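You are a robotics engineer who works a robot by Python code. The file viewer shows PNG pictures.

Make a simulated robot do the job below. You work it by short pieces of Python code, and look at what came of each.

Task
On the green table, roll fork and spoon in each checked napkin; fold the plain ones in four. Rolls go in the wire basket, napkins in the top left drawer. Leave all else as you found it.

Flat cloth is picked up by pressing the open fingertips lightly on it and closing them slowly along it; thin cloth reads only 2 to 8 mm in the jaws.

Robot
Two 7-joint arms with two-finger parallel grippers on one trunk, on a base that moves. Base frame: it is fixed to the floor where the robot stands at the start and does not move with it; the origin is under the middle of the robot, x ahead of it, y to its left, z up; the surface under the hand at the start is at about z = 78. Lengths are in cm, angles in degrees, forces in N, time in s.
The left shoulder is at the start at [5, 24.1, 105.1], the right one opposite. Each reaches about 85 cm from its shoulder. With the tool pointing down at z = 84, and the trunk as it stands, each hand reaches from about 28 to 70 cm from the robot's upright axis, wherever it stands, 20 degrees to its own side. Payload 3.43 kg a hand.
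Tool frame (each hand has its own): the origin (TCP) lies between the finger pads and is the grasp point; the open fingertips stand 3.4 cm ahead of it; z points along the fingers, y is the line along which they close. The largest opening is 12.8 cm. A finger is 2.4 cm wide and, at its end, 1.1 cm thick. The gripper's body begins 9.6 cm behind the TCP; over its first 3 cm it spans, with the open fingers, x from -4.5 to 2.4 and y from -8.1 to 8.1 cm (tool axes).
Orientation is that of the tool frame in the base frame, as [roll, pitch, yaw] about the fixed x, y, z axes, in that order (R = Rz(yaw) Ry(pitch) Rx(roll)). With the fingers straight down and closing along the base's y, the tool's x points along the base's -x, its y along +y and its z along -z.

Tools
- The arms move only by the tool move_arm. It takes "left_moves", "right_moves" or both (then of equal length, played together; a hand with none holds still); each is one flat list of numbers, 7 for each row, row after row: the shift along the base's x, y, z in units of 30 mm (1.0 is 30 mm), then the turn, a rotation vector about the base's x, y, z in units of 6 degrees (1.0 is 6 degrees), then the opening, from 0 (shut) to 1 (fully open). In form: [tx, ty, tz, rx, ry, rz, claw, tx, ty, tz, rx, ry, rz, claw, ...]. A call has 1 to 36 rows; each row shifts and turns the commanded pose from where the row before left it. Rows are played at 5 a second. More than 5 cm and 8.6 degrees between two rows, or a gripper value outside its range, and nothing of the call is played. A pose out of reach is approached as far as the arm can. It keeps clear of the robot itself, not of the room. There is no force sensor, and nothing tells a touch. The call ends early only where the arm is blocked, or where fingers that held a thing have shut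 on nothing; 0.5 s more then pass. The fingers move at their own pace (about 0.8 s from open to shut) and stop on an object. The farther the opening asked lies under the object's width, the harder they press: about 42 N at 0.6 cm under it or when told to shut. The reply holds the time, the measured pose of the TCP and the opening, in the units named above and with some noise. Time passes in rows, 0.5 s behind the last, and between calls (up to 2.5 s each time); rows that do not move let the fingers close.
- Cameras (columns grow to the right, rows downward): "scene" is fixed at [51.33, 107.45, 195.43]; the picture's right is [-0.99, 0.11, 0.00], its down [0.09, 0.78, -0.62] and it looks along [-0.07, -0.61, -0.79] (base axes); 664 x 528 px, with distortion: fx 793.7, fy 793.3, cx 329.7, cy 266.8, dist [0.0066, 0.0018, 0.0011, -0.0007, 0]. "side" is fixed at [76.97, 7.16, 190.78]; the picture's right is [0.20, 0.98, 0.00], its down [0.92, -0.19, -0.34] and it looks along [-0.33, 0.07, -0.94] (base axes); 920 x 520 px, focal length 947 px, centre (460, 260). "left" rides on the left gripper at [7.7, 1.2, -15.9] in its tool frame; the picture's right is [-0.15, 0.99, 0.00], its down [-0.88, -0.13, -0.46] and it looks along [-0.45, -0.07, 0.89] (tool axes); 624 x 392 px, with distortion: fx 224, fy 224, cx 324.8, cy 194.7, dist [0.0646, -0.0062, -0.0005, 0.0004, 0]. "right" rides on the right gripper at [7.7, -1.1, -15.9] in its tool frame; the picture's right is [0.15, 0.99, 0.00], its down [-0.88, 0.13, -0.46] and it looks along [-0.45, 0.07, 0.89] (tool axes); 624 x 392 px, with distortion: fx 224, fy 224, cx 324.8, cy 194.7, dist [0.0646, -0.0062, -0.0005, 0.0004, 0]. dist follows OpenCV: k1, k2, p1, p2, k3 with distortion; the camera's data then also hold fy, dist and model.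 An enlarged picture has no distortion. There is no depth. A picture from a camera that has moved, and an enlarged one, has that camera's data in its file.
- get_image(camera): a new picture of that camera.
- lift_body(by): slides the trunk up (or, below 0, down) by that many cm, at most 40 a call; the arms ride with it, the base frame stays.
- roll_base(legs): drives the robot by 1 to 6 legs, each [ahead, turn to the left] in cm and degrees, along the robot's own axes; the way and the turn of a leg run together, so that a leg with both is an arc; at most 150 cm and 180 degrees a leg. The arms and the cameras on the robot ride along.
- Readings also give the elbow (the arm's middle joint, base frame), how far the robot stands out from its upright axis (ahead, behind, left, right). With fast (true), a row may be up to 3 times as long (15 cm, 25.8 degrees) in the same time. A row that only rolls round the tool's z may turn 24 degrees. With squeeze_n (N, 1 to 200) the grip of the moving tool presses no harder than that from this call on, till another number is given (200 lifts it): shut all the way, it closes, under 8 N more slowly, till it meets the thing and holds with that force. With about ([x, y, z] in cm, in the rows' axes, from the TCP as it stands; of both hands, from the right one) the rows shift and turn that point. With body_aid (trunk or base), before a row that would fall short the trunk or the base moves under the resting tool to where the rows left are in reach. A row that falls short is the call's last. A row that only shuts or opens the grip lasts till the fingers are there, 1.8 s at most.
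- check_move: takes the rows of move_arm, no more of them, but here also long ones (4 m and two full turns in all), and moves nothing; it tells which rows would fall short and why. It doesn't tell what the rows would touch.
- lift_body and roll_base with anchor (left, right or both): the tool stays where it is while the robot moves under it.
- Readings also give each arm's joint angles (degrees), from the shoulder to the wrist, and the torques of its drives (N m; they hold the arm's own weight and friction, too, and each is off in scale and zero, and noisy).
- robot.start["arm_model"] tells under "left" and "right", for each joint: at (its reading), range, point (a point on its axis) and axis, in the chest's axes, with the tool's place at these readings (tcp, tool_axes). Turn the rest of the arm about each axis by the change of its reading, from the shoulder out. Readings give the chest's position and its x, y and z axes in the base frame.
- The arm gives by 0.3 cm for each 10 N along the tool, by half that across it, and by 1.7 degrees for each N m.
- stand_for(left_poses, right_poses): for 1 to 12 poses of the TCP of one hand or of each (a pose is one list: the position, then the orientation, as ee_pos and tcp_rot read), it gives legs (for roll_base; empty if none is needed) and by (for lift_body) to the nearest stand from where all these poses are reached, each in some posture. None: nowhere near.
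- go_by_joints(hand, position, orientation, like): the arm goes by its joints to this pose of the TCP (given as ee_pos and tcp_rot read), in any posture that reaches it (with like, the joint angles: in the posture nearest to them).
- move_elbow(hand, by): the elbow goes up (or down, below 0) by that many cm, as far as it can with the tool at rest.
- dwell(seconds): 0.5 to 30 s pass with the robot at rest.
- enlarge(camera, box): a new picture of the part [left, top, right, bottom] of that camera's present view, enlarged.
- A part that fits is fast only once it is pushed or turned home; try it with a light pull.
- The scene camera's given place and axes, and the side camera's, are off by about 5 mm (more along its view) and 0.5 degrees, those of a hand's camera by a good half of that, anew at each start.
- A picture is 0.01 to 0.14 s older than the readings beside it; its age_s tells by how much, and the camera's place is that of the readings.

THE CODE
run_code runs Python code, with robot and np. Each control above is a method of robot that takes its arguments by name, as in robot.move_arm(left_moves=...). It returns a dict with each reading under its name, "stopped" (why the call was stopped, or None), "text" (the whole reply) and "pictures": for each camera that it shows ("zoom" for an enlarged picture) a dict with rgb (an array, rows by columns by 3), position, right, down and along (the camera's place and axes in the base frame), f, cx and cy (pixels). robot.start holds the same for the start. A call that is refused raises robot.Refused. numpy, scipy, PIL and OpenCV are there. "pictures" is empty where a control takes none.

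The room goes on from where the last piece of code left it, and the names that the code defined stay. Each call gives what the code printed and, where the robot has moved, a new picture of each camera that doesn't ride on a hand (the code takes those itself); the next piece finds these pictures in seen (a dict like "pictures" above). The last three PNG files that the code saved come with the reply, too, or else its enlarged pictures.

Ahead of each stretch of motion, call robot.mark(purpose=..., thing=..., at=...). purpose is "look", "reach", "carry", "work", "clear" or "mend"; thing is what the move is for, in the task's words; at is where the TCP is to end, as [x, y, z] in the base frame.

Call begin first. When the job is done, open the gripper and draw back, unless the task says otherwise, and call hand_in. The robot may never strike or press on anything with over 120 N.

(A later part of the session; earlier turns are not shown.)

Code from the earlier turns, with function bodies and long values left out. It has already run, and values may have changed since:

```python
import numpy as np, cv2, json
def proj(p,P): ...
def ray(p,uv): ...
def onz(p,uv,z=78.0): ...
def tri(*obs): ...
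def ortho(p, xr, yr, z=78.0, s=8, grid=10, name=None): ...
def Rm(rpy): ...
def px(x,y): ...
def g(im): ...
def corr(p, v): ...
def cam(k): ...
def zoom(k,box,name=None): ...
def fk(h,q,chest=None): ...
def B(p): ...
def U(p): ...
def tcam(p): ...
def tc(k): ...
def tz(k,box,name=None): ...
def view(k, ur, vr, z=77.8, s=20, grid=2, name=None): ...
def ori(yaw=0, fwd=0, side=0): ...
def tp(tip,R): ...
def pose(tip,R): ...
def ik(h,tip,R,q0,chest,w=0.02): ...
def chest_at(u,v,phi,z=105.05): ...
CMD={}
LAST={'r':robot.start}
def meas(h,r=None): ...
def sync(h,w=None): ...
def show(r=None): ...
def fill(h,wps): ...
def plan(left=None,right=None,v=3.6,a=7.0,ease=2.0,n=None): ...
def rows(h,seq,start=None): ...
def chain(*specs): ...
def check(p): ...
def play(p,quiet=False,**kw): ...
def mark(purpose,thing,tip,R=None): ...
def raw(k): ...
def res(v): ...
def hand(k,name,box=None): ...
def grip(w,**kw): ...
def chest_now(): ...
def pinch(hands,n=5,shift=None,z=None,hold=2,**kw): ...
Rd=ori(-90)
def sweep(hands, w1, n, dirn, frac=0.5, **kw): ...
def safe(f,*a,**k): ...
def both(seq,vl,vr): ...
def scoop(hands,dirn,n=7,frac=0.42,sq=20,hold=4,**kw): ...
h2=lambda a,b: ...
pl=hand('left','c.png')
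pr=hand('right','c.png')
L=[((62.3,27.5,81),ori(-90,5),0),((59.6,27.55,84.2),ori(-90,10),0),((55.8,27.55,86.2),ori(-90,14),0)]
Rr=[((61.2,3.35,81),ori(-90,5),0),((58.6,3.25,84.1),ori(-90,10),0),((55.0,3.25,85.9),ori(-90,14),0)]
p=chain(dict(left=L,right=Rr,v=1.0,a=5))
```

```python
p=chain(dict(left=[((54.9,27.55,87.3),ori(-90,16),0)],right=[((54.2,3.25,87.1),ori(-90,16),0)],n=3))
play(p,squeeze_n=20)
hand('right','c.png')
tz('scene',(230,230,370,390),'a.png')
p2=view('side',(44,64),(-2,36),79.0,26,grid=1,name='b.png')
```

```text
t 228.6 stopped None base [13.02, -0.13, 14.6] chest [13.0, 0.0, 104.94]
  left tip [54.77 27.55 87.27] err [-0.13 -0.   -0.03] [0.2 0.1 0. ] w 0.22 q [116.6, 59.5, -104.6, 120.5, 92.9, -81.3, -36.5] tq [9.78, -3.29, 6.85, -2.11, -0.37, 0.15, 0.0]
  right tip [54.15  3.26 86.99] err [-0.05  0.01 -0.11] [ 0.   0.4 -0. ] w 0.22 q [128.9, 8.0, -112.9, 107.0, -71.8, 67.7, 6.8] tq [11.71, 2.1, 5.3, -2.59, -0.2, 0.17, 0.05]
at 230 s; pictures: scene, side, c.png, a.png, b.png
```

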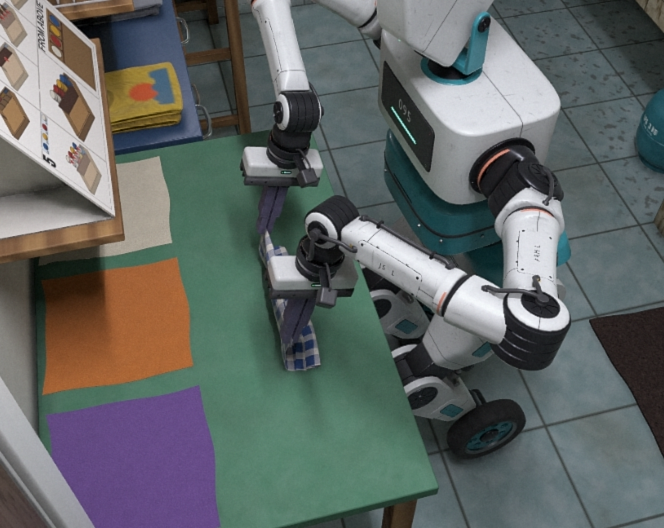

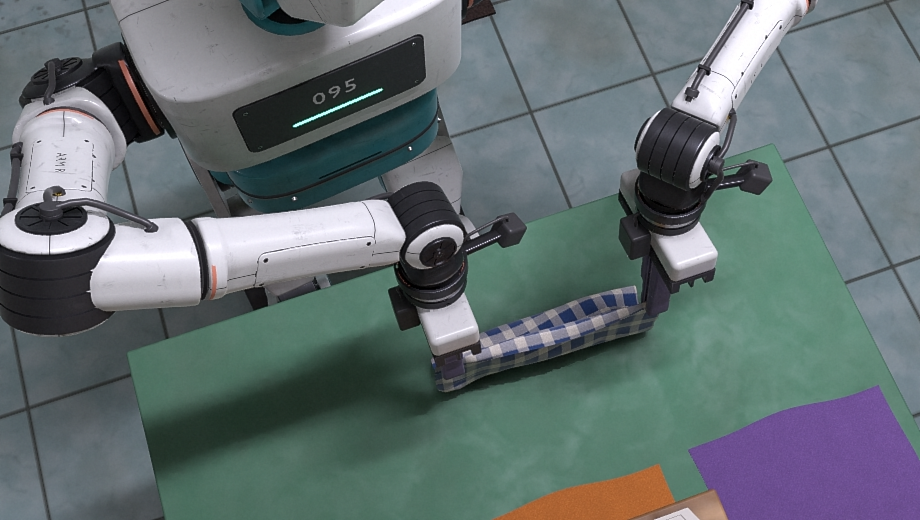

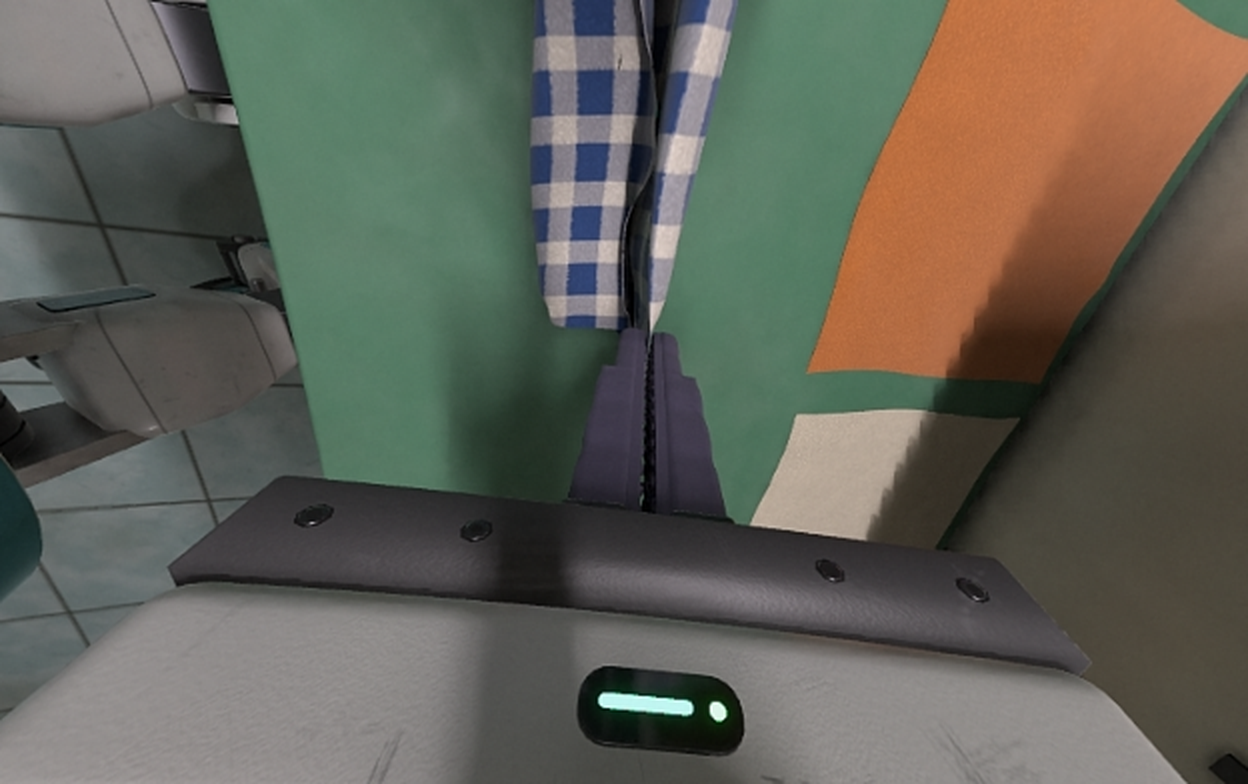

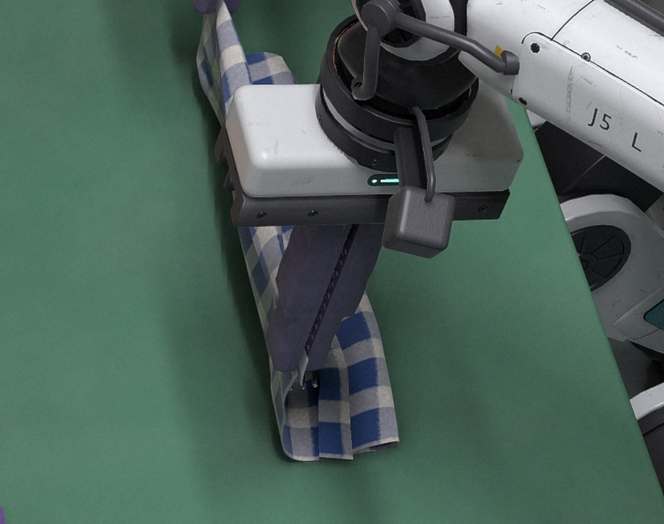

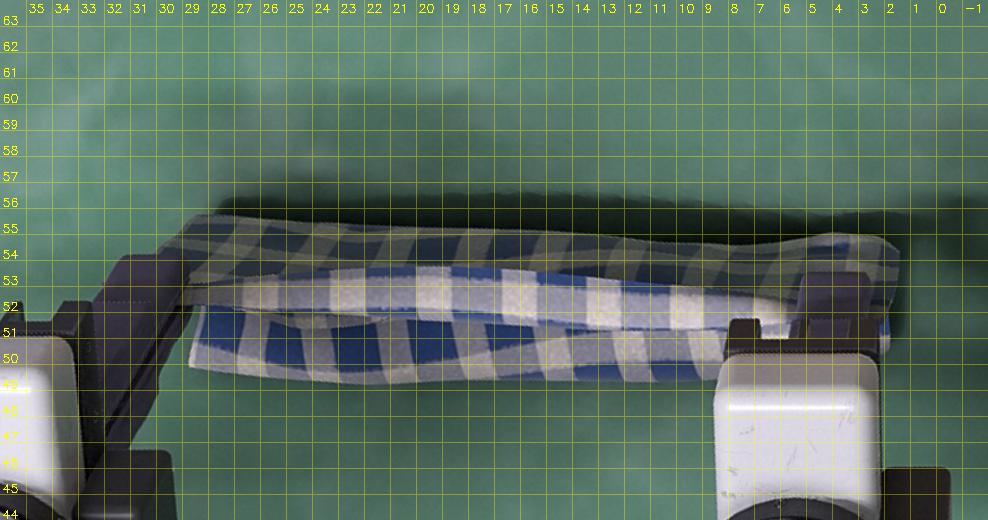

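```python
mark('work','blue checked napkin',(47.7,27.55,79),ori(-90,12))
L=[((51.8,27.55,86.3),ori(-90,18),0),((49.0,27.55,83.9),ori(-90,18),0),((47.8,27.55,81.2),ori(-90,15),0),((47.7,27.55,79.2),ori(-90,12),0)]
Rr=[((51.2,3.25,86.0),ori(-90,18),0),((48.4,3.25,83.6),ori(-90,18),0),((47.2,3.25,80.9),ori(-90,15),0),((47.0,3.25,79.0),ori(-90,12),0)]
p=chain(dict(left=L,right=Rr,v=1.0,a=5))
print(check(p))
play(p,squeeze_n=20)
hand('right','c.png')
tz('scene',(240,230,380,390),'a.png')
p2=view('side',(40,60),(-2,36),79.0,26,grid=1,name='b.png')
```

```text
check: 15 rows; every row is in reach
every row is in reach
t 232.9 stopped None base [13.02, -0.13, 14.6] chest [13.0, -0.01, 104.91]
  left tip [47.58 27.57 79.14] err [-0.12  0.02 -0.06] [ 0.1 -0.   0. ] w 0.22 q [110.3, 67.3, -110.9, 134.3, 83.5, -77.1, -29.6] tq [7.8, -2.01, 5.64, -0.92, -0.33, 0.15, -0.09]
  right tip [47.    3.29 78.88] err [-0.    0.04 -0.12] [-0.1  0.3 -0.1] w 0.22 q [124.7, 1.7, -116.8, 116.9, -78.0, 58.9, 22.6] tq [10.78, 2.79, 4.97, -1.69, -0.22, 0.08, 0.04]
at 233 s; pictures: scene, side, c.png, a.png, b.png
```

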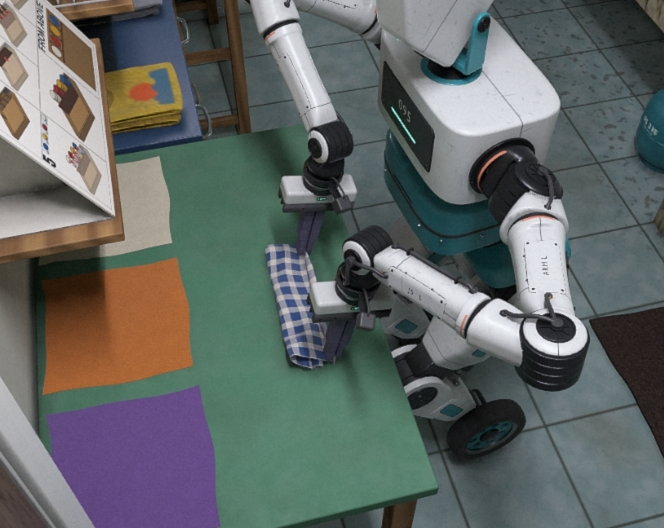

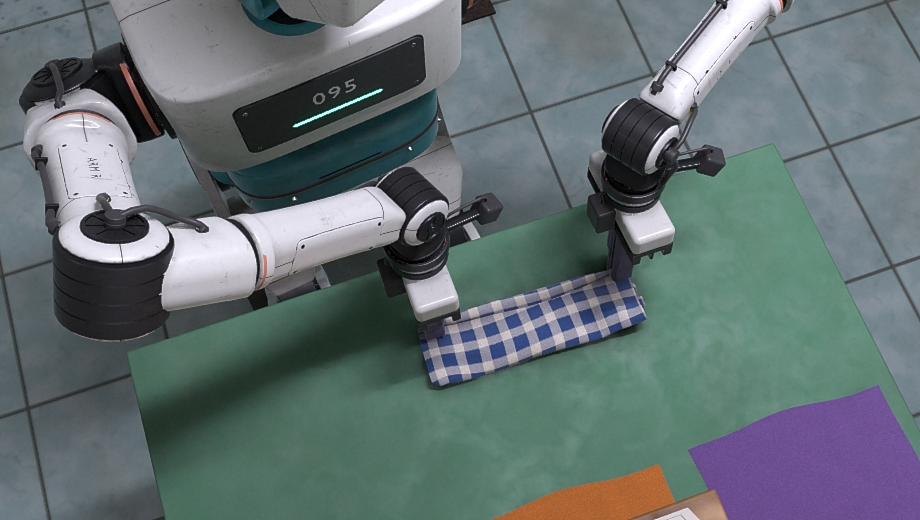

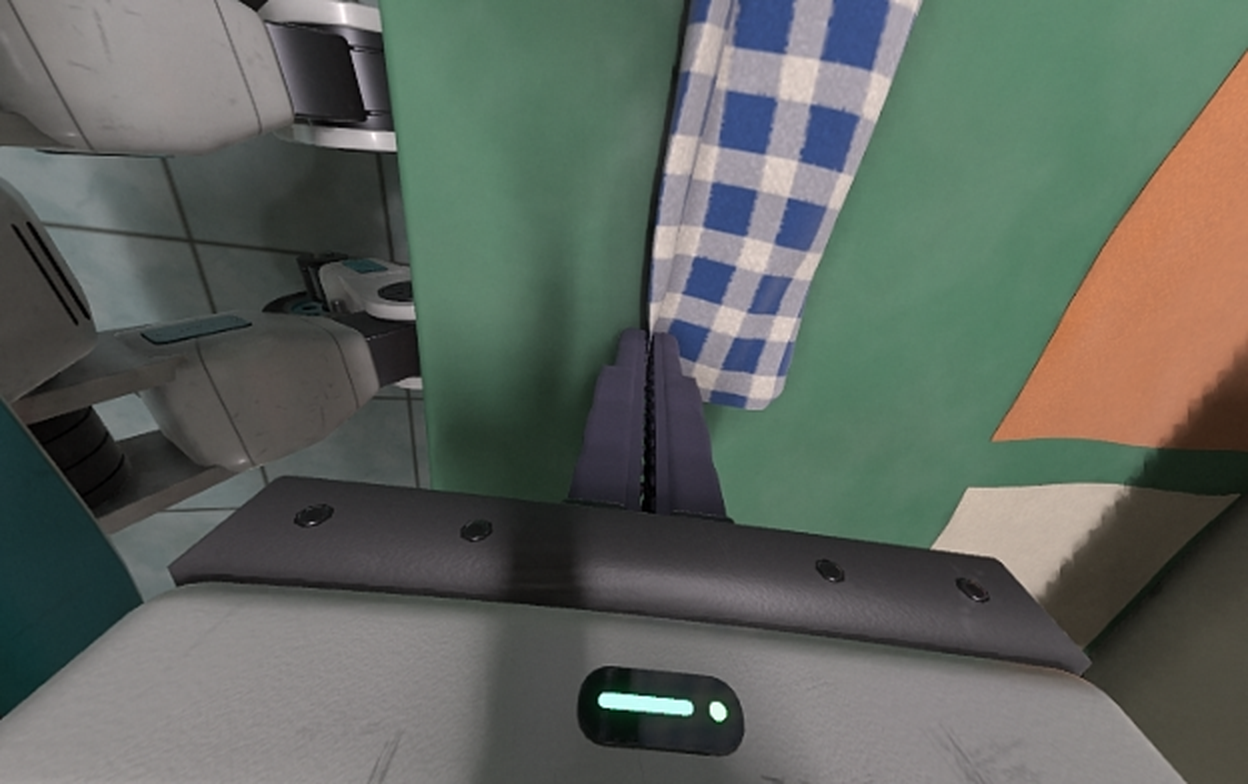

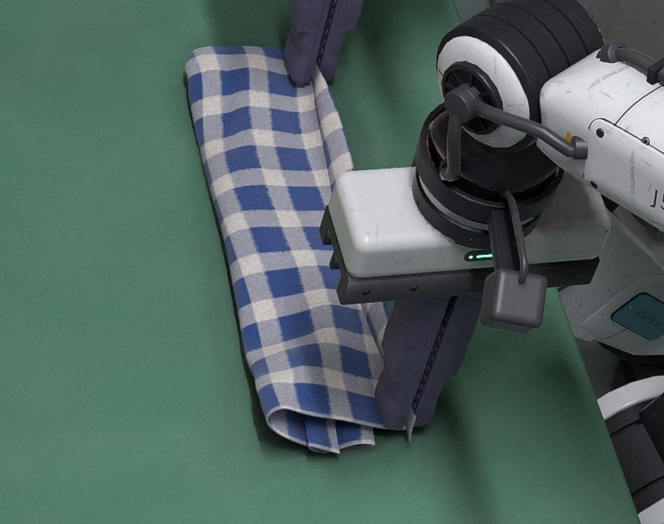

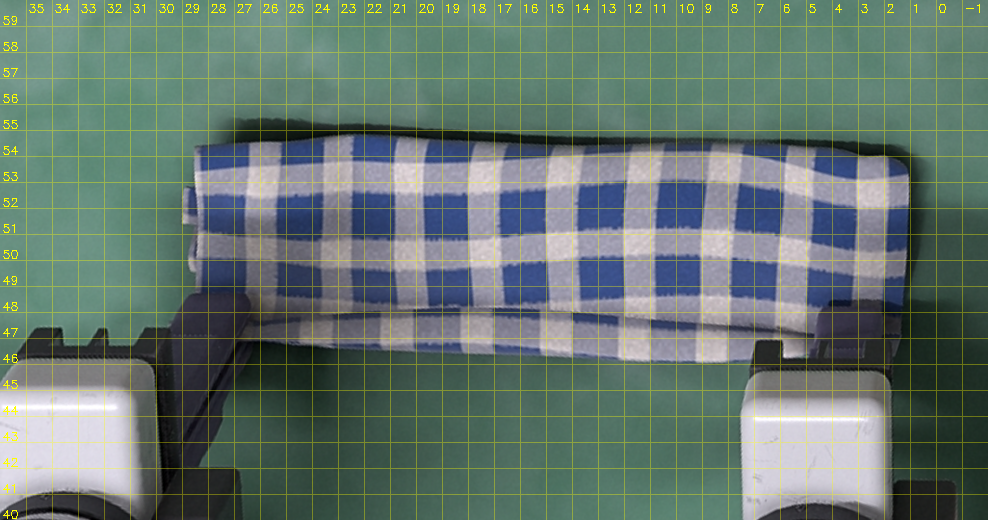

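```python
mark('clear','blue checked napkin',(43.4,27.55,78.7),ori(-90,2))
p=chain(dict(left=[((47.6,27.55,78.8),ori(-90,9),2.4)],right=[((46.9,3.25,78.7),ori(-90,9),2.4)],n=1),
        dict(left=[((46.5,27.55,78.7),ori(-90,6),2.4)],right=[((45.8,3.25,78.65),ori(-90,6),2.4)],n=4),
        dict(left=[((42.8,27.55,78.55),ori(-90,0),2.4)],right=[((42.2,3.25,78.55),ori(-90,0),2.4)],n=5))
print(check(p))
play(p,quiet=True)
mark('reach','blue roll',(51.9,15.4,78.2),Rd)
p=chain(dict(left=[((42.8,28.5,81.5),Rd,3),((48,39,87),Rd,4.0),((52,41,88),Rd,4.4)],
             right=[((42.4,3.4,81.3),Rd,3),((49.5,11.5,85),Rd,7.4),((51.9,15.0,83),Rd,7.4)],v=3.2))
print(check(p))
play(p)
hand('right','c.png')
tz('scene',(240,230,380,390),'a.png')
p2=view('side',(40,60),(-2,36),79.0,26,grid=1,name='b.png')
```

```text
check: 10 rows; every row is in reach
every row is in reach
check: 9 rows; every row is in reach
every row is in reach
t 237.8 stopped None base [13.02, -0.13, 14.6] chest [13.0, 0.0, 104.92]
  left tip [51.9  41.   87.94] err [-0.1  -0.   -0.06] [-0.1  0.2 -0. ] w 4.43 q [118.9, 66.8, -108.3, 99.5, 102.5, -96.7, -65.2] tq [10.43, -4.15, 7.08, -1.1, -0.12, 0.07, 0.05]
  right tip [51.92 14.97 82.88] err [ 0.02 -0.03 -0.12] [0.1 0.2 0.3] w 7.31 q [113.8, -11.3, -109.1, 73.9, -59.8, 75.5, -6.3] tq [12.9, 3.81, 5.61, -2.19, -0.05, -0.1, 0.03]
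at 238 s; pictures: scene, side, c.png, a.png, b.png
```

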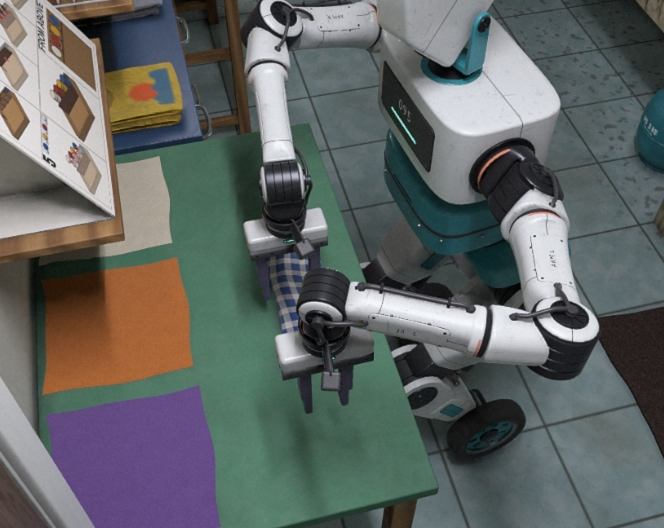

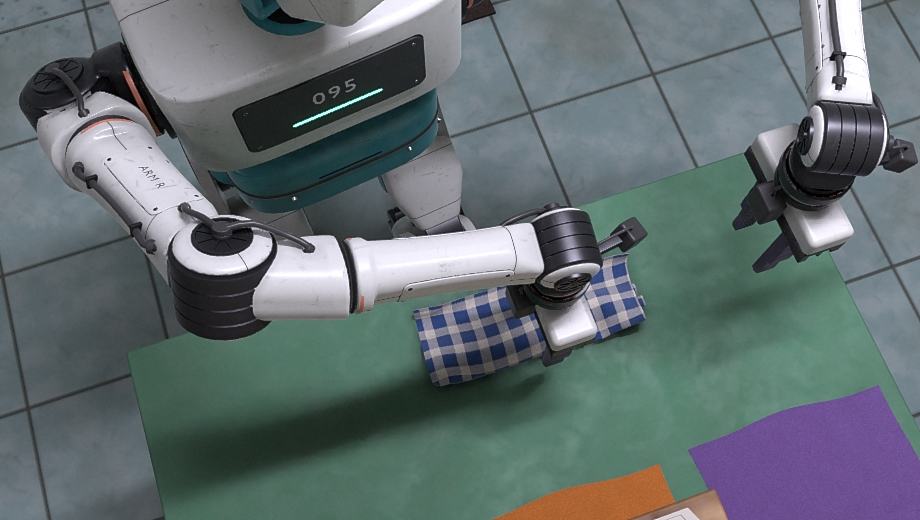

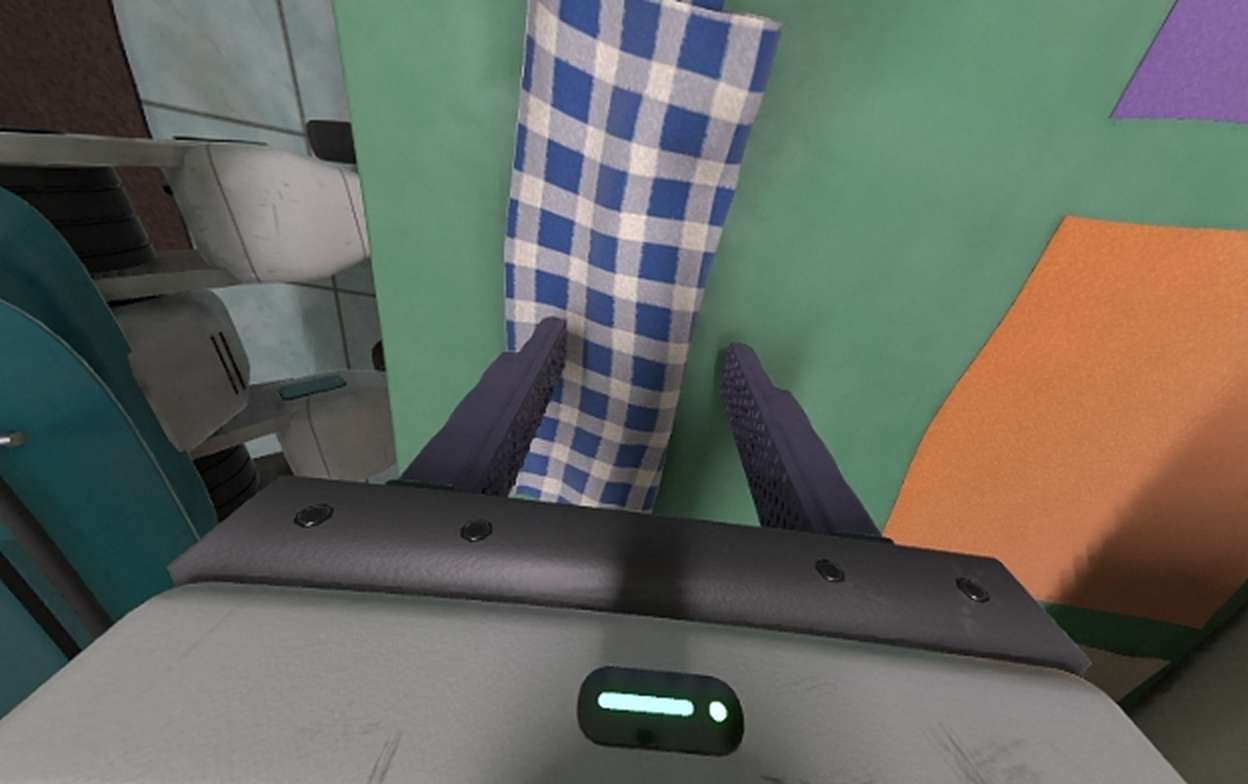

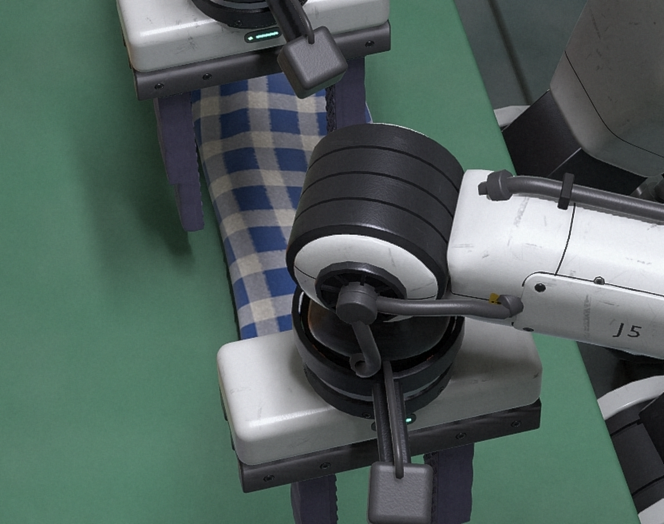

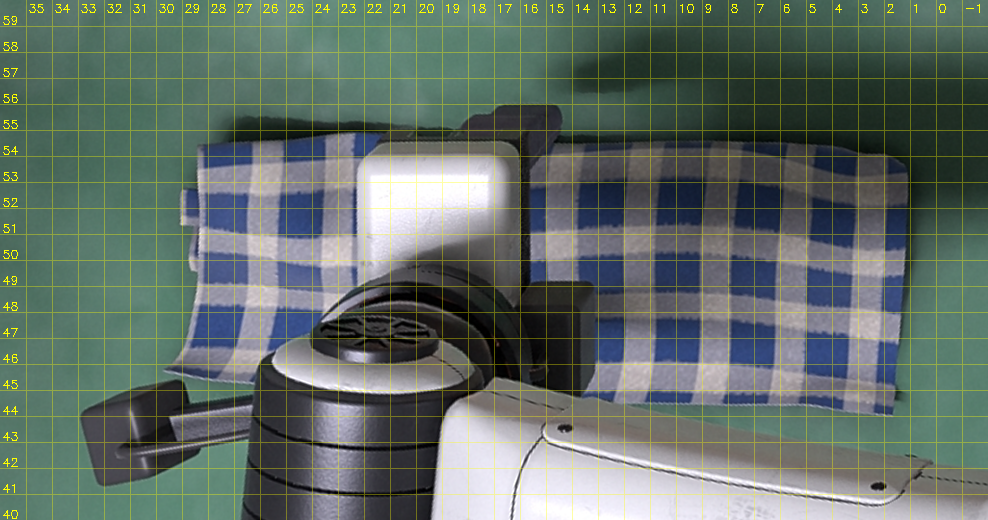

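```python
p=chain(dict(left=[(None,None,None)],right=[((51.95,15.4,79.2),Rd,7.4)],n=3),dict(left=[(None,None,None)],right=[((51.95,15.4,78.27),Rd,7.4)],n=2))
play(p,quiet=True)
p=chain(dict(right=[(None,None,4.0)],n=4),dict(right=[(None,None,0)],n=5),dict(right=[(None,None,0)],n=2))
play(p,squeeze_n=25)
hand('right','c.png')
p2=view('side',(40,60),(-2,36),79.0,26,grid=1,name='b.png')
```

```text
t 248.5 stopped None base [13.02, -0.13, 14.6] chest [12.99, 0.0, 104.93]
  left tip [51.88 40.99 87.94] err [-0.12 -0.01 -0.06] [-0.1  0.2 -0. ] w 4.43 q [118.9, 66.9, -108.3, 99.5, 102.5, -96.7, -65.1] tq [9.83, -4.62, 6.76, -0.96, -0.06, -0.03, -0.05]
  right tip [51.9  15.43 78.24] err [-0.05  0.03 -0.03] [0.1 0.3 0.2] w 0.79 q [109.1, -13.1, -112.3, 73.4, -62.8, 71.4, -5.3] tq [12.03, 2.41, 4.84, -2.26, -0.01, -0.1, -0.01]
at 249 s; pictures: scene, side, c.png, b.png
```

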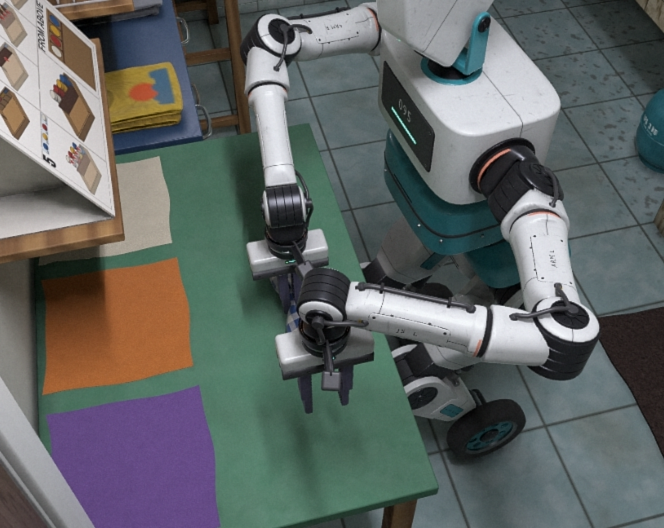

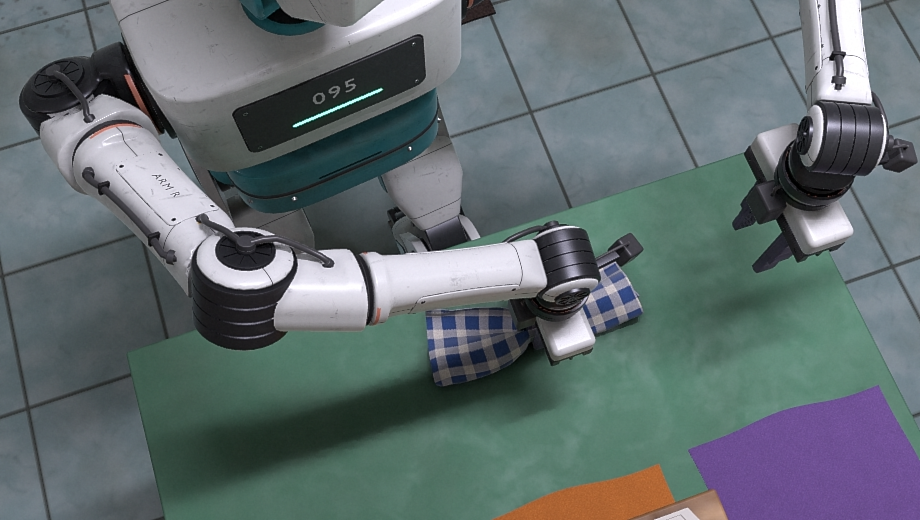

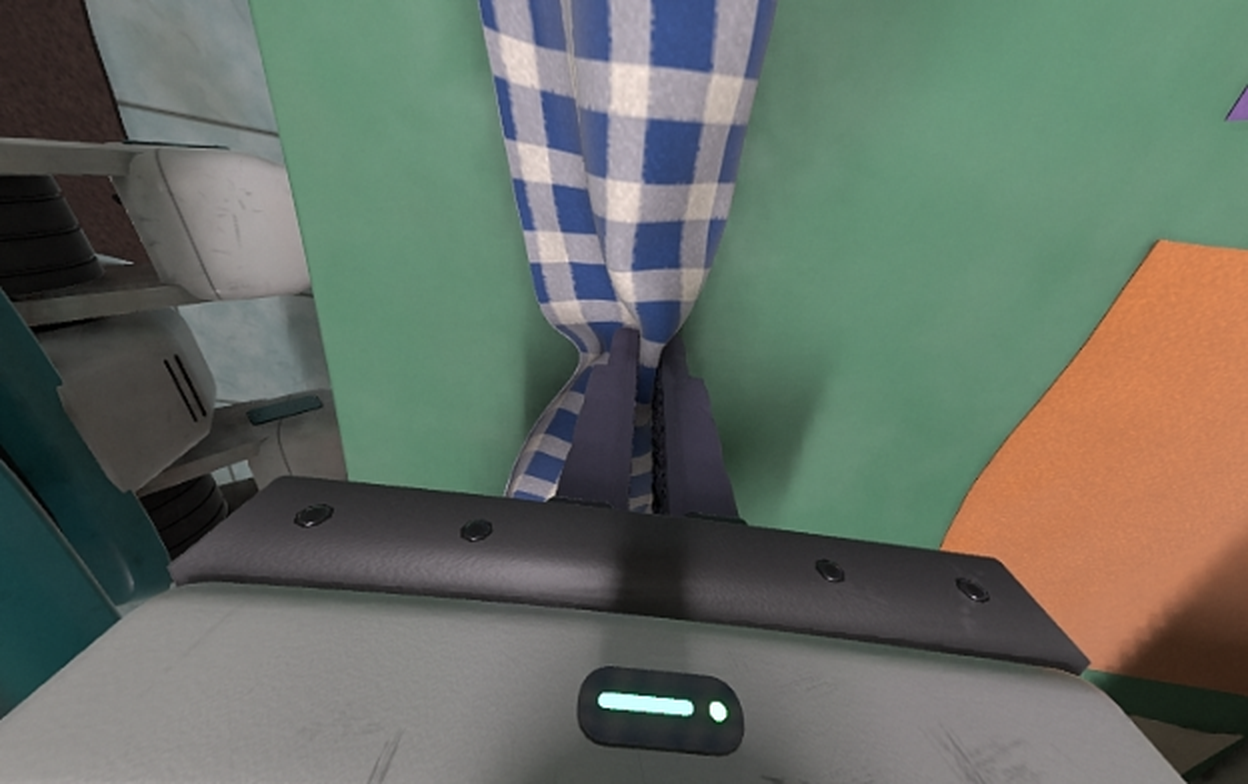

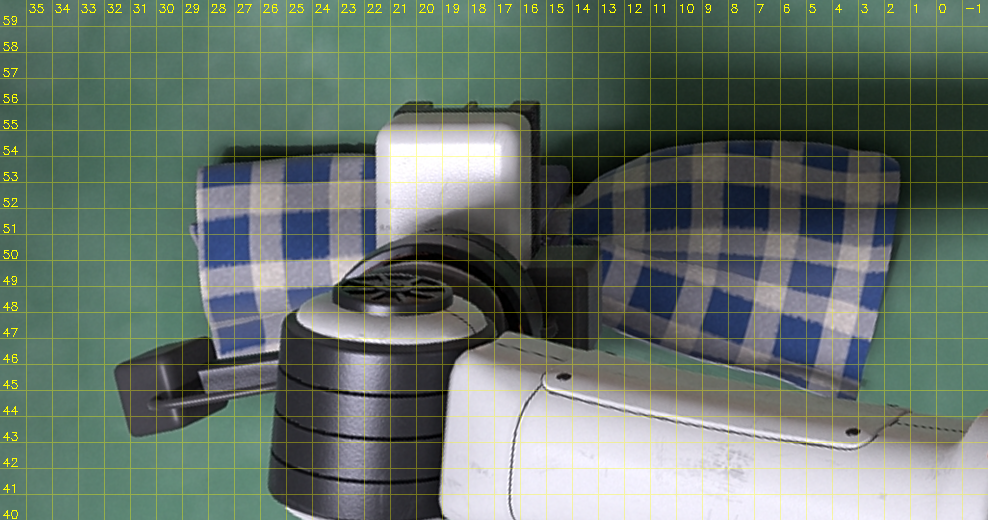

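```python
mark('carry','blue roll',(77.4,-51.8,114),ori(-90,14))
p=chain(dict(right=[((51.95,15.4,79.3),Rd,0)],n=2),dict(right=[((51.95,14.5,85),Rd,0)],v=1.3))
play(p,squeeze_n=25)
hand('right','c.png')
tz('side',(400,220,700,400),'b.png')
tz('scene',(230,180,380,370),'a.png')
```

```text
t 251.4 stopped None base [13.02, -0.13, 14.6] chest [13.0, 0.0, 104.92]
  left tip [51.89 40.99 87.93] err [-0.11 -0.01 -0.07] [-0.1  0.2 -0. ] w 4.43 q [118.9, 66.9, -108.3, 99.5, 102.5, -96.7, -65.1] tq [10.12, -4.45, 6.94, -0.91, -0.05, -0.01, -0.01]
  right tip [52.02 14.5  84.94] err [ 0.07 -0.   -0.06] [-0.   0.4  0.2] w 0.76 q [115.1, -10.0, -107.0, 73.9, -59.3, 78.1, -6.6] tq [12.84, 3.11, 5.9, -2.93, 0.08, 0.03, -0.04]
at 252 s; pictures: scene, side, c.png, b.png, a.png
```

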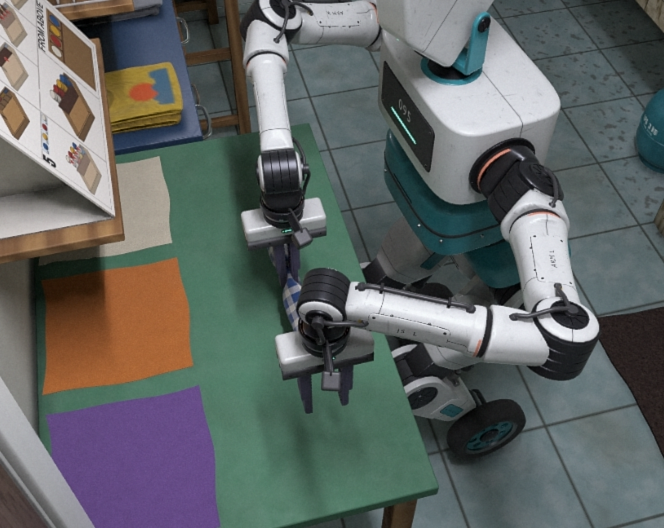

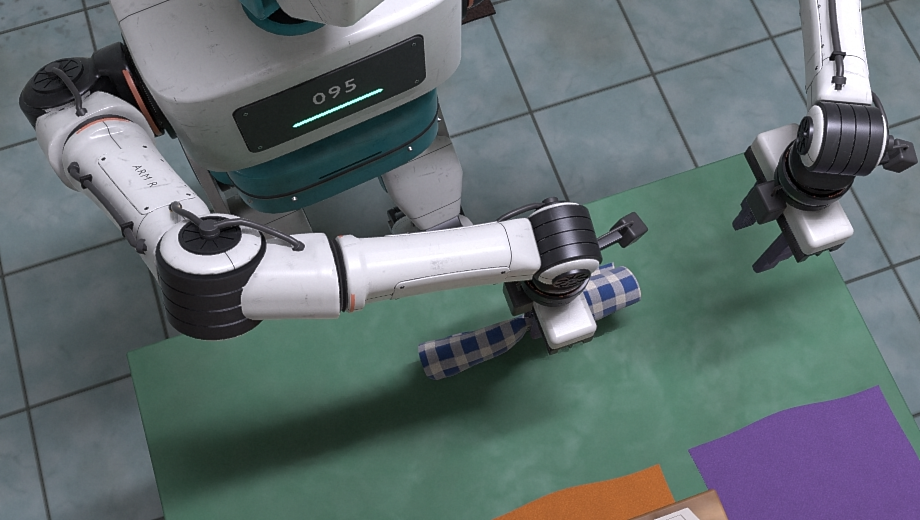

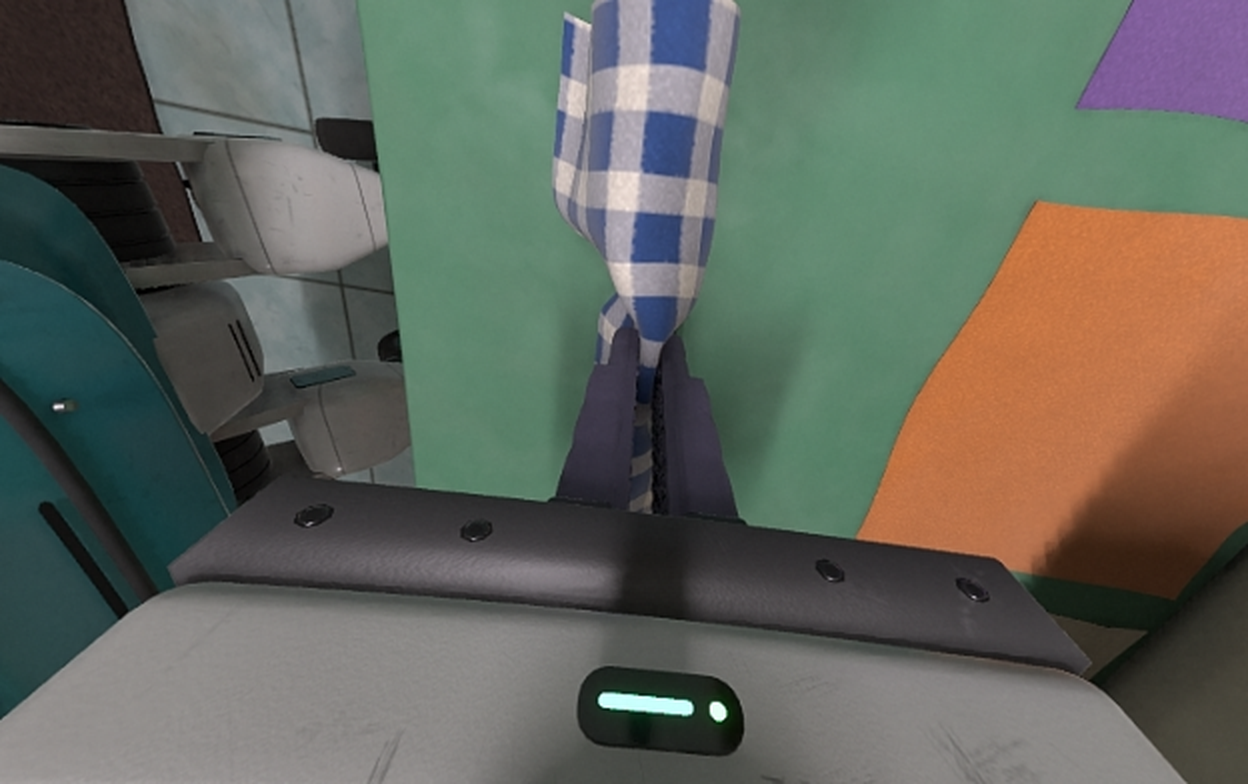

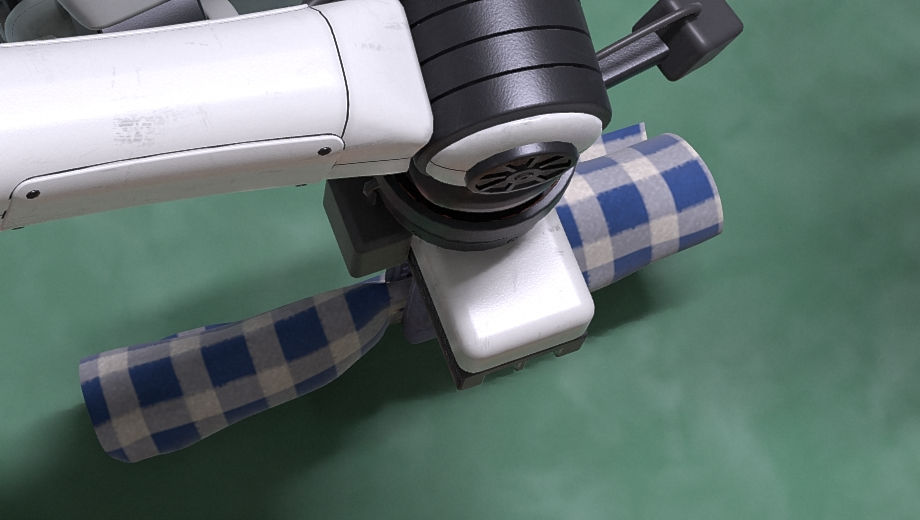

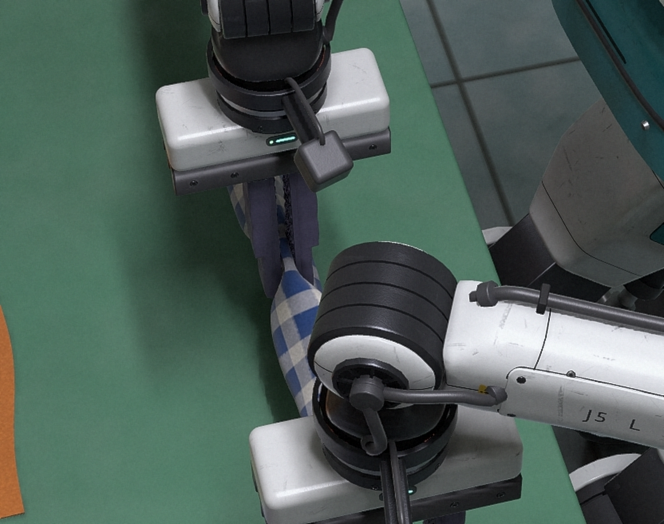

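```python
print(LAST['r']['text'][:1500])
for th in (5,10,14,18):
    ps=[pose(np.array(t,float),ori(-90,th)) for t in [(77.3,-51.8,114),(80.5,-51.8,118),(78,-51.8,126)]]
    try:
        print(th, robot.stand_for(right_poses=[list(map(float,np.r_[a[0],a[1]])) if len(a)==2 else list(a) for a in ps])['text'])
    except Exception as e: print(th,'err',e, ps[0])
```

```text
t: 251.4
left_ee_pos: [45.69, 47.82, 91.33]
left_tcp_rot: [-179.8, 0.1, 98.0]
left_grip_width: 4.43
left_joint angles: [118.9, 66.9, -108.3, 99.5, 102.5, -96.7, -65.1]
left_joint torques: [10.12, -4.45, 6.94, -0.91, -0.05, -0.01, -0.01]
left_elbow: [16.7, 54.6, 111.1]
right_ee_pos: [49.52, 21.6, 88.34]
right_tcp_rot: [-179.6, 0.0, 98.2]
right_grip_width: 0.76
right_joint angles: [115.1, -10.0, -107.0, 73.9, -59.3, 78.1, -6.6]
right_joint torques: [12.84, 3.11, 5.9, -2.93, 0.08, 0.03, -0.04]
right_elbow: [48.8, -8.0, 117.2]
right joints allow a turn about the tool's z of: [80.0, -170.0]
trunk travel left (down, up): [-22.1, 18.0]
robot x, y, heading: [13.02, -0.13, 14.6]
stands out: [51.0, 28.0, 58.0, 30.0]
chest position: [13.0, 0.0, 104.92]
chest axes: [[0.9671, 0.2545, -0.0001], [-0.2545, 0.9671, 0.0], [0.0001, 0.0001, 1.0]]
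5 legs: [[0.0, -82.9], [60.47, 0.0], [0.0, 142.9]]
by: 10.0
10 legs: [[0.0, -90.0], [52.5, 0.0], [0.0, 150.0]]
by: 10.0
14 legs: [[0.0, -90.0], [52.5, 0.0], [0.0, 150.0]]
by: 10.0
18 legs: [[0.0, -82.9], [60.47, 0.0], [0.0, 112.9]]
by: 10.0
at 255 s; pictures: scene, side
```

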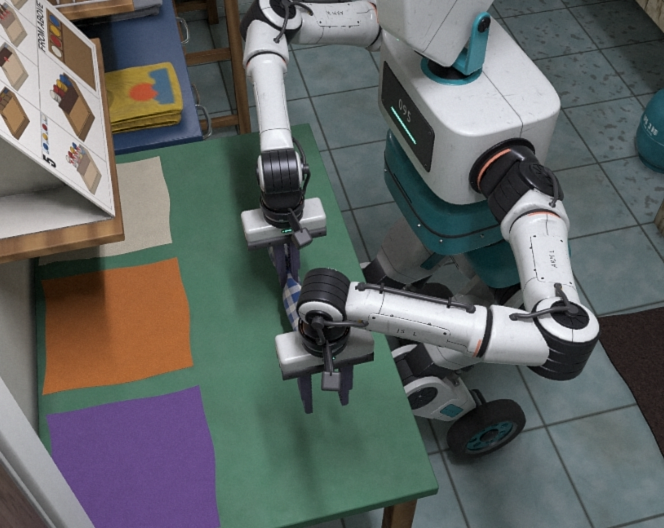

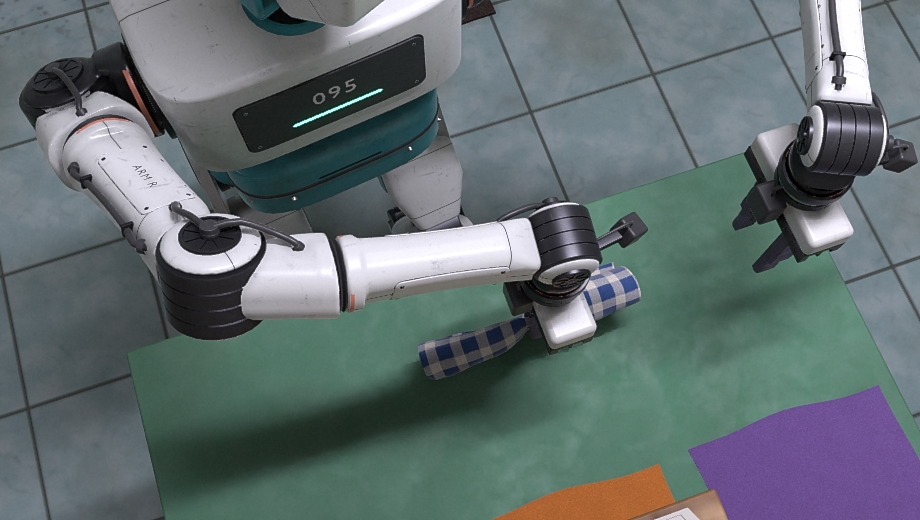

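```python
mark('carry','blue roll',(77.4,-51.8,114),ori(-90,15))
p=chain(dict(right=[((52.5,8,88),Rd,0),((55,-20,95.5),ori(-90,2),0),((55.5,-26,97),ori(-90,4),0)],v=3.0))
print(check(p))
play(p,squeeze_n=25,quiet=True)
LAST['r']=robot.lift_body(by=17); sync('left',4.4); sync('right',0); show()
p=chain(dict(right=[((56,-44,124),ori(-90,16),0),((66,-49.5,126.5),ori(-90,23),0),((77,-51.6,126),ori(-90,29),0)],v=2.6,a=5))
print(check(p))
play(p,squeeze_n=25)
pr=hand('right','c.png')
a=ortho(pr,(66,98),(-74,-32),113.5,22,2,'a.png')
```

```text
check: 17 rows; every row is in reach
every row is in reach
t 261.3 stopped None base [13.02, -0.13, 14.6] chest [13.01, -0.0, 121.95]
  left tip [ 51.93  40.98 104.8 ] err [0. 0. 0.] [0. 0. 0.] w 4.43 q [118.9, 66.8, -108.6, 99.6, 102.5, -96.4, -65.1] tq [10.35, -4.93, 7.11, -1.54, 0.02, -0.13, 0.01]
  right tip [ 55.51 -25.98 113.87] err [0. 0. 0.] [0. 0. 0.] w 0.79 q [137.4, 59.4, -111.7, 110.3, -64.4, 98.7, -34.9] tq [9.98, -5.51, 6.36, -2.74, 0.04, 0.02, -0.03]
check: 19 rows; every row is in reach
every row is in reach
t 265.6 stopped None base [13.02, -0.13, 14.6] chest [13.0, -0.03, 121.91]
  left tip [ 51.92  40.94 104.9 ] err [-0.01 -0.04  0.1 ] [0. 0. 0.] w 4.43 q [119.1, 66.8, -108.6, 99.5, 102.5, -96.5, -65.1] tq [9.83, -4.52, 6.82, -1.6, -0.12, -0.02, -0.02]
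  right tip [ 77.04 -51.6  126.01] err [0.04 0.   0.01] [-0.  -0.2 -0.1] w 0.76 q [134.9, 54.3, -112.5, 46.0, -80.1, 89.1, -94.1] tq [12.27, -8.25, 5.24, -0.01, 0.08, -0.75, 0.08]
at 266 s; pictures: scene, side, c.png, a.png
```

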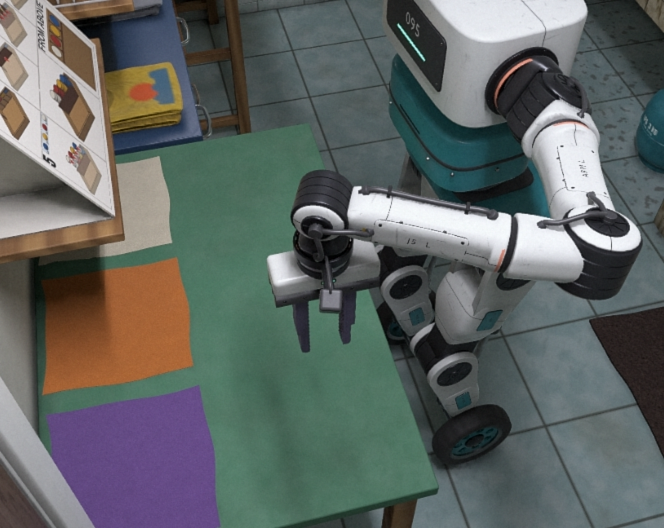

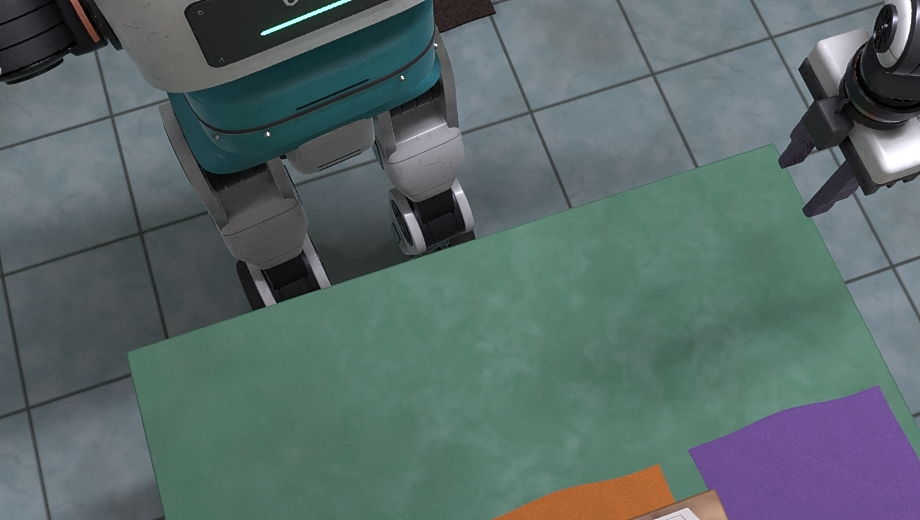

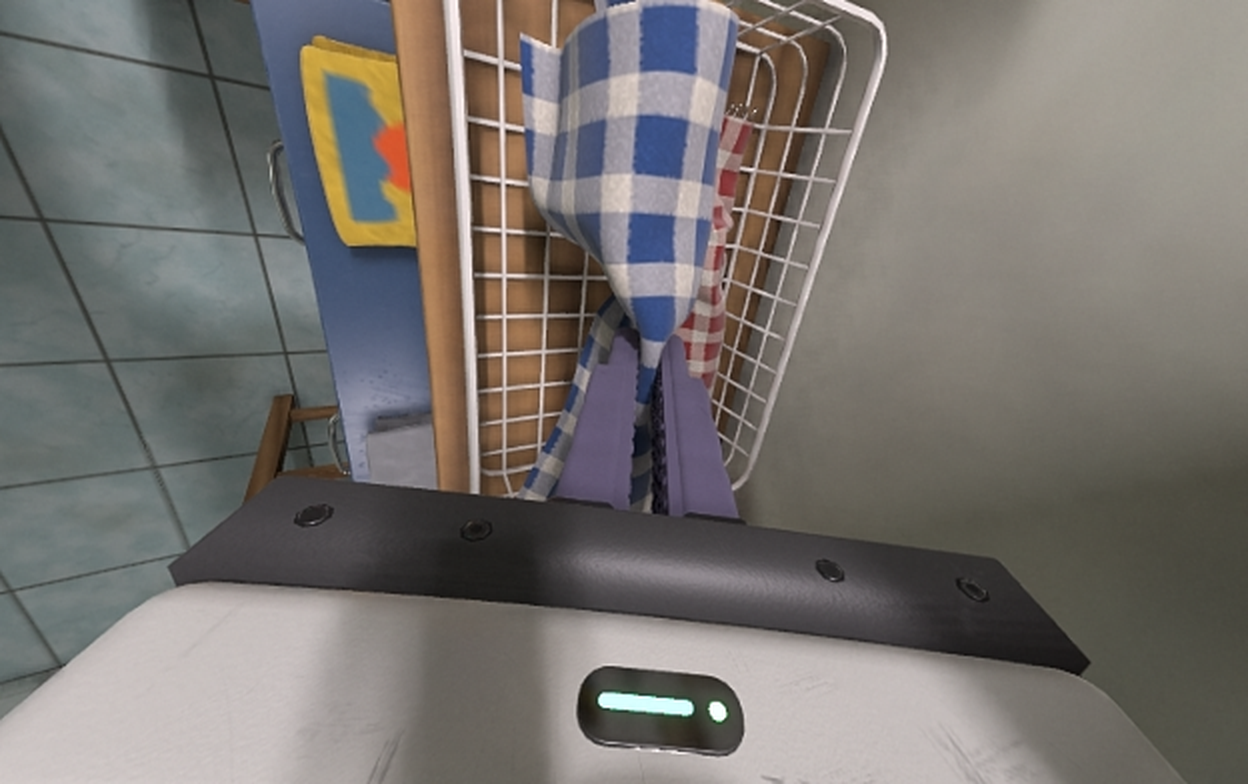

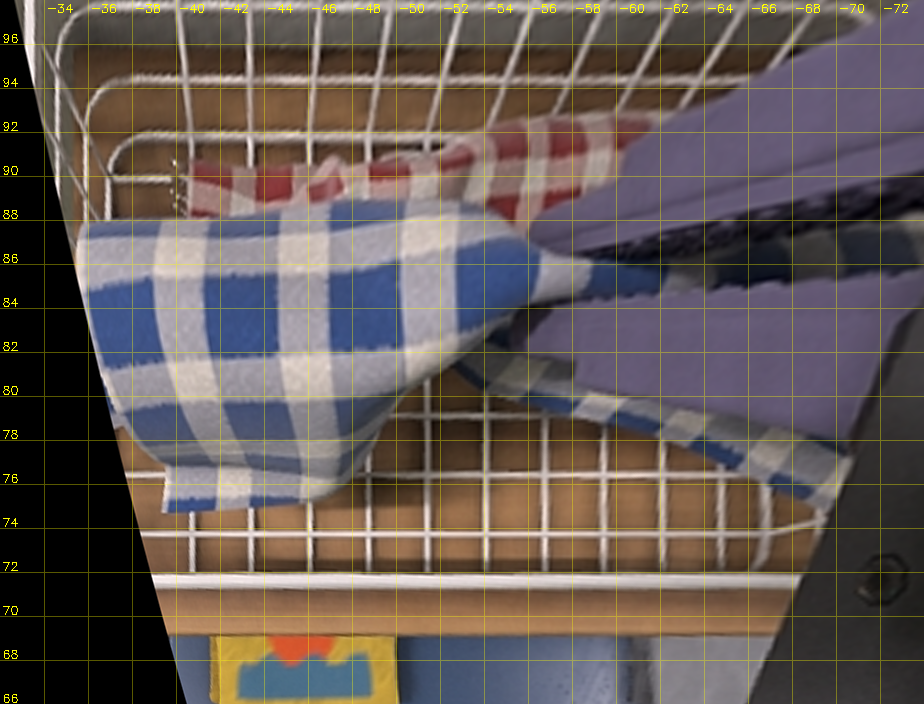

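```python
p=chain(dict(right=[((79.6,-51.7,121.5),ori(-90,25),0),((80.6,-51.7,117.0),ori(-90,22),0)],v=1.5,a=4))
p0=p
print(check(p))
play(p,squeeze_n=25,quiet=True)
pr=hand('right','a.png')
p=chain(dict(right=[((78.8,-51.7,115.2),ori(-90,18),0),((76.9,-51.7,114.0),ori(-90,14.5),0)],v=0.8,a=3))
print(check(p))
play(p,squeeze_n=25)
pr=hand('right','c.png')
```

```text
check: 9 rows; every row is in reach
every row is in reach
check: 8 rows; every row is in reach
every row is in reach
t 272.4 stopped None base [13.02, -0.13, 14.6] chest [13.02, -0.0, 121.91]
  left tip [ 51.94  40.97 104.88] err [ 0.01 -0.01  0.08] [0. 0. 0.] w 4.43 q [119.0, 66.8, -108.6, 99.5, 102.5, -96.5, -65.1] tq [10.17, -4.54, 6.85, -1.43, -0.07, -0.01, -0.02]
  right tip [ 76.89 -51.74 113.99] err [-0.01 -0.04 -0.01] [ 0.2 -0.  -0.1] w 0.76 q [120.0, 50.5, -112.7, 37.6, -77.2, 91.1, -98.0] tq [14.02, -6.04, 4.48, -1.06, 0.11, -0.3, -0.03]
at 272 s; pictures: scene, side, a.png, c.png
```

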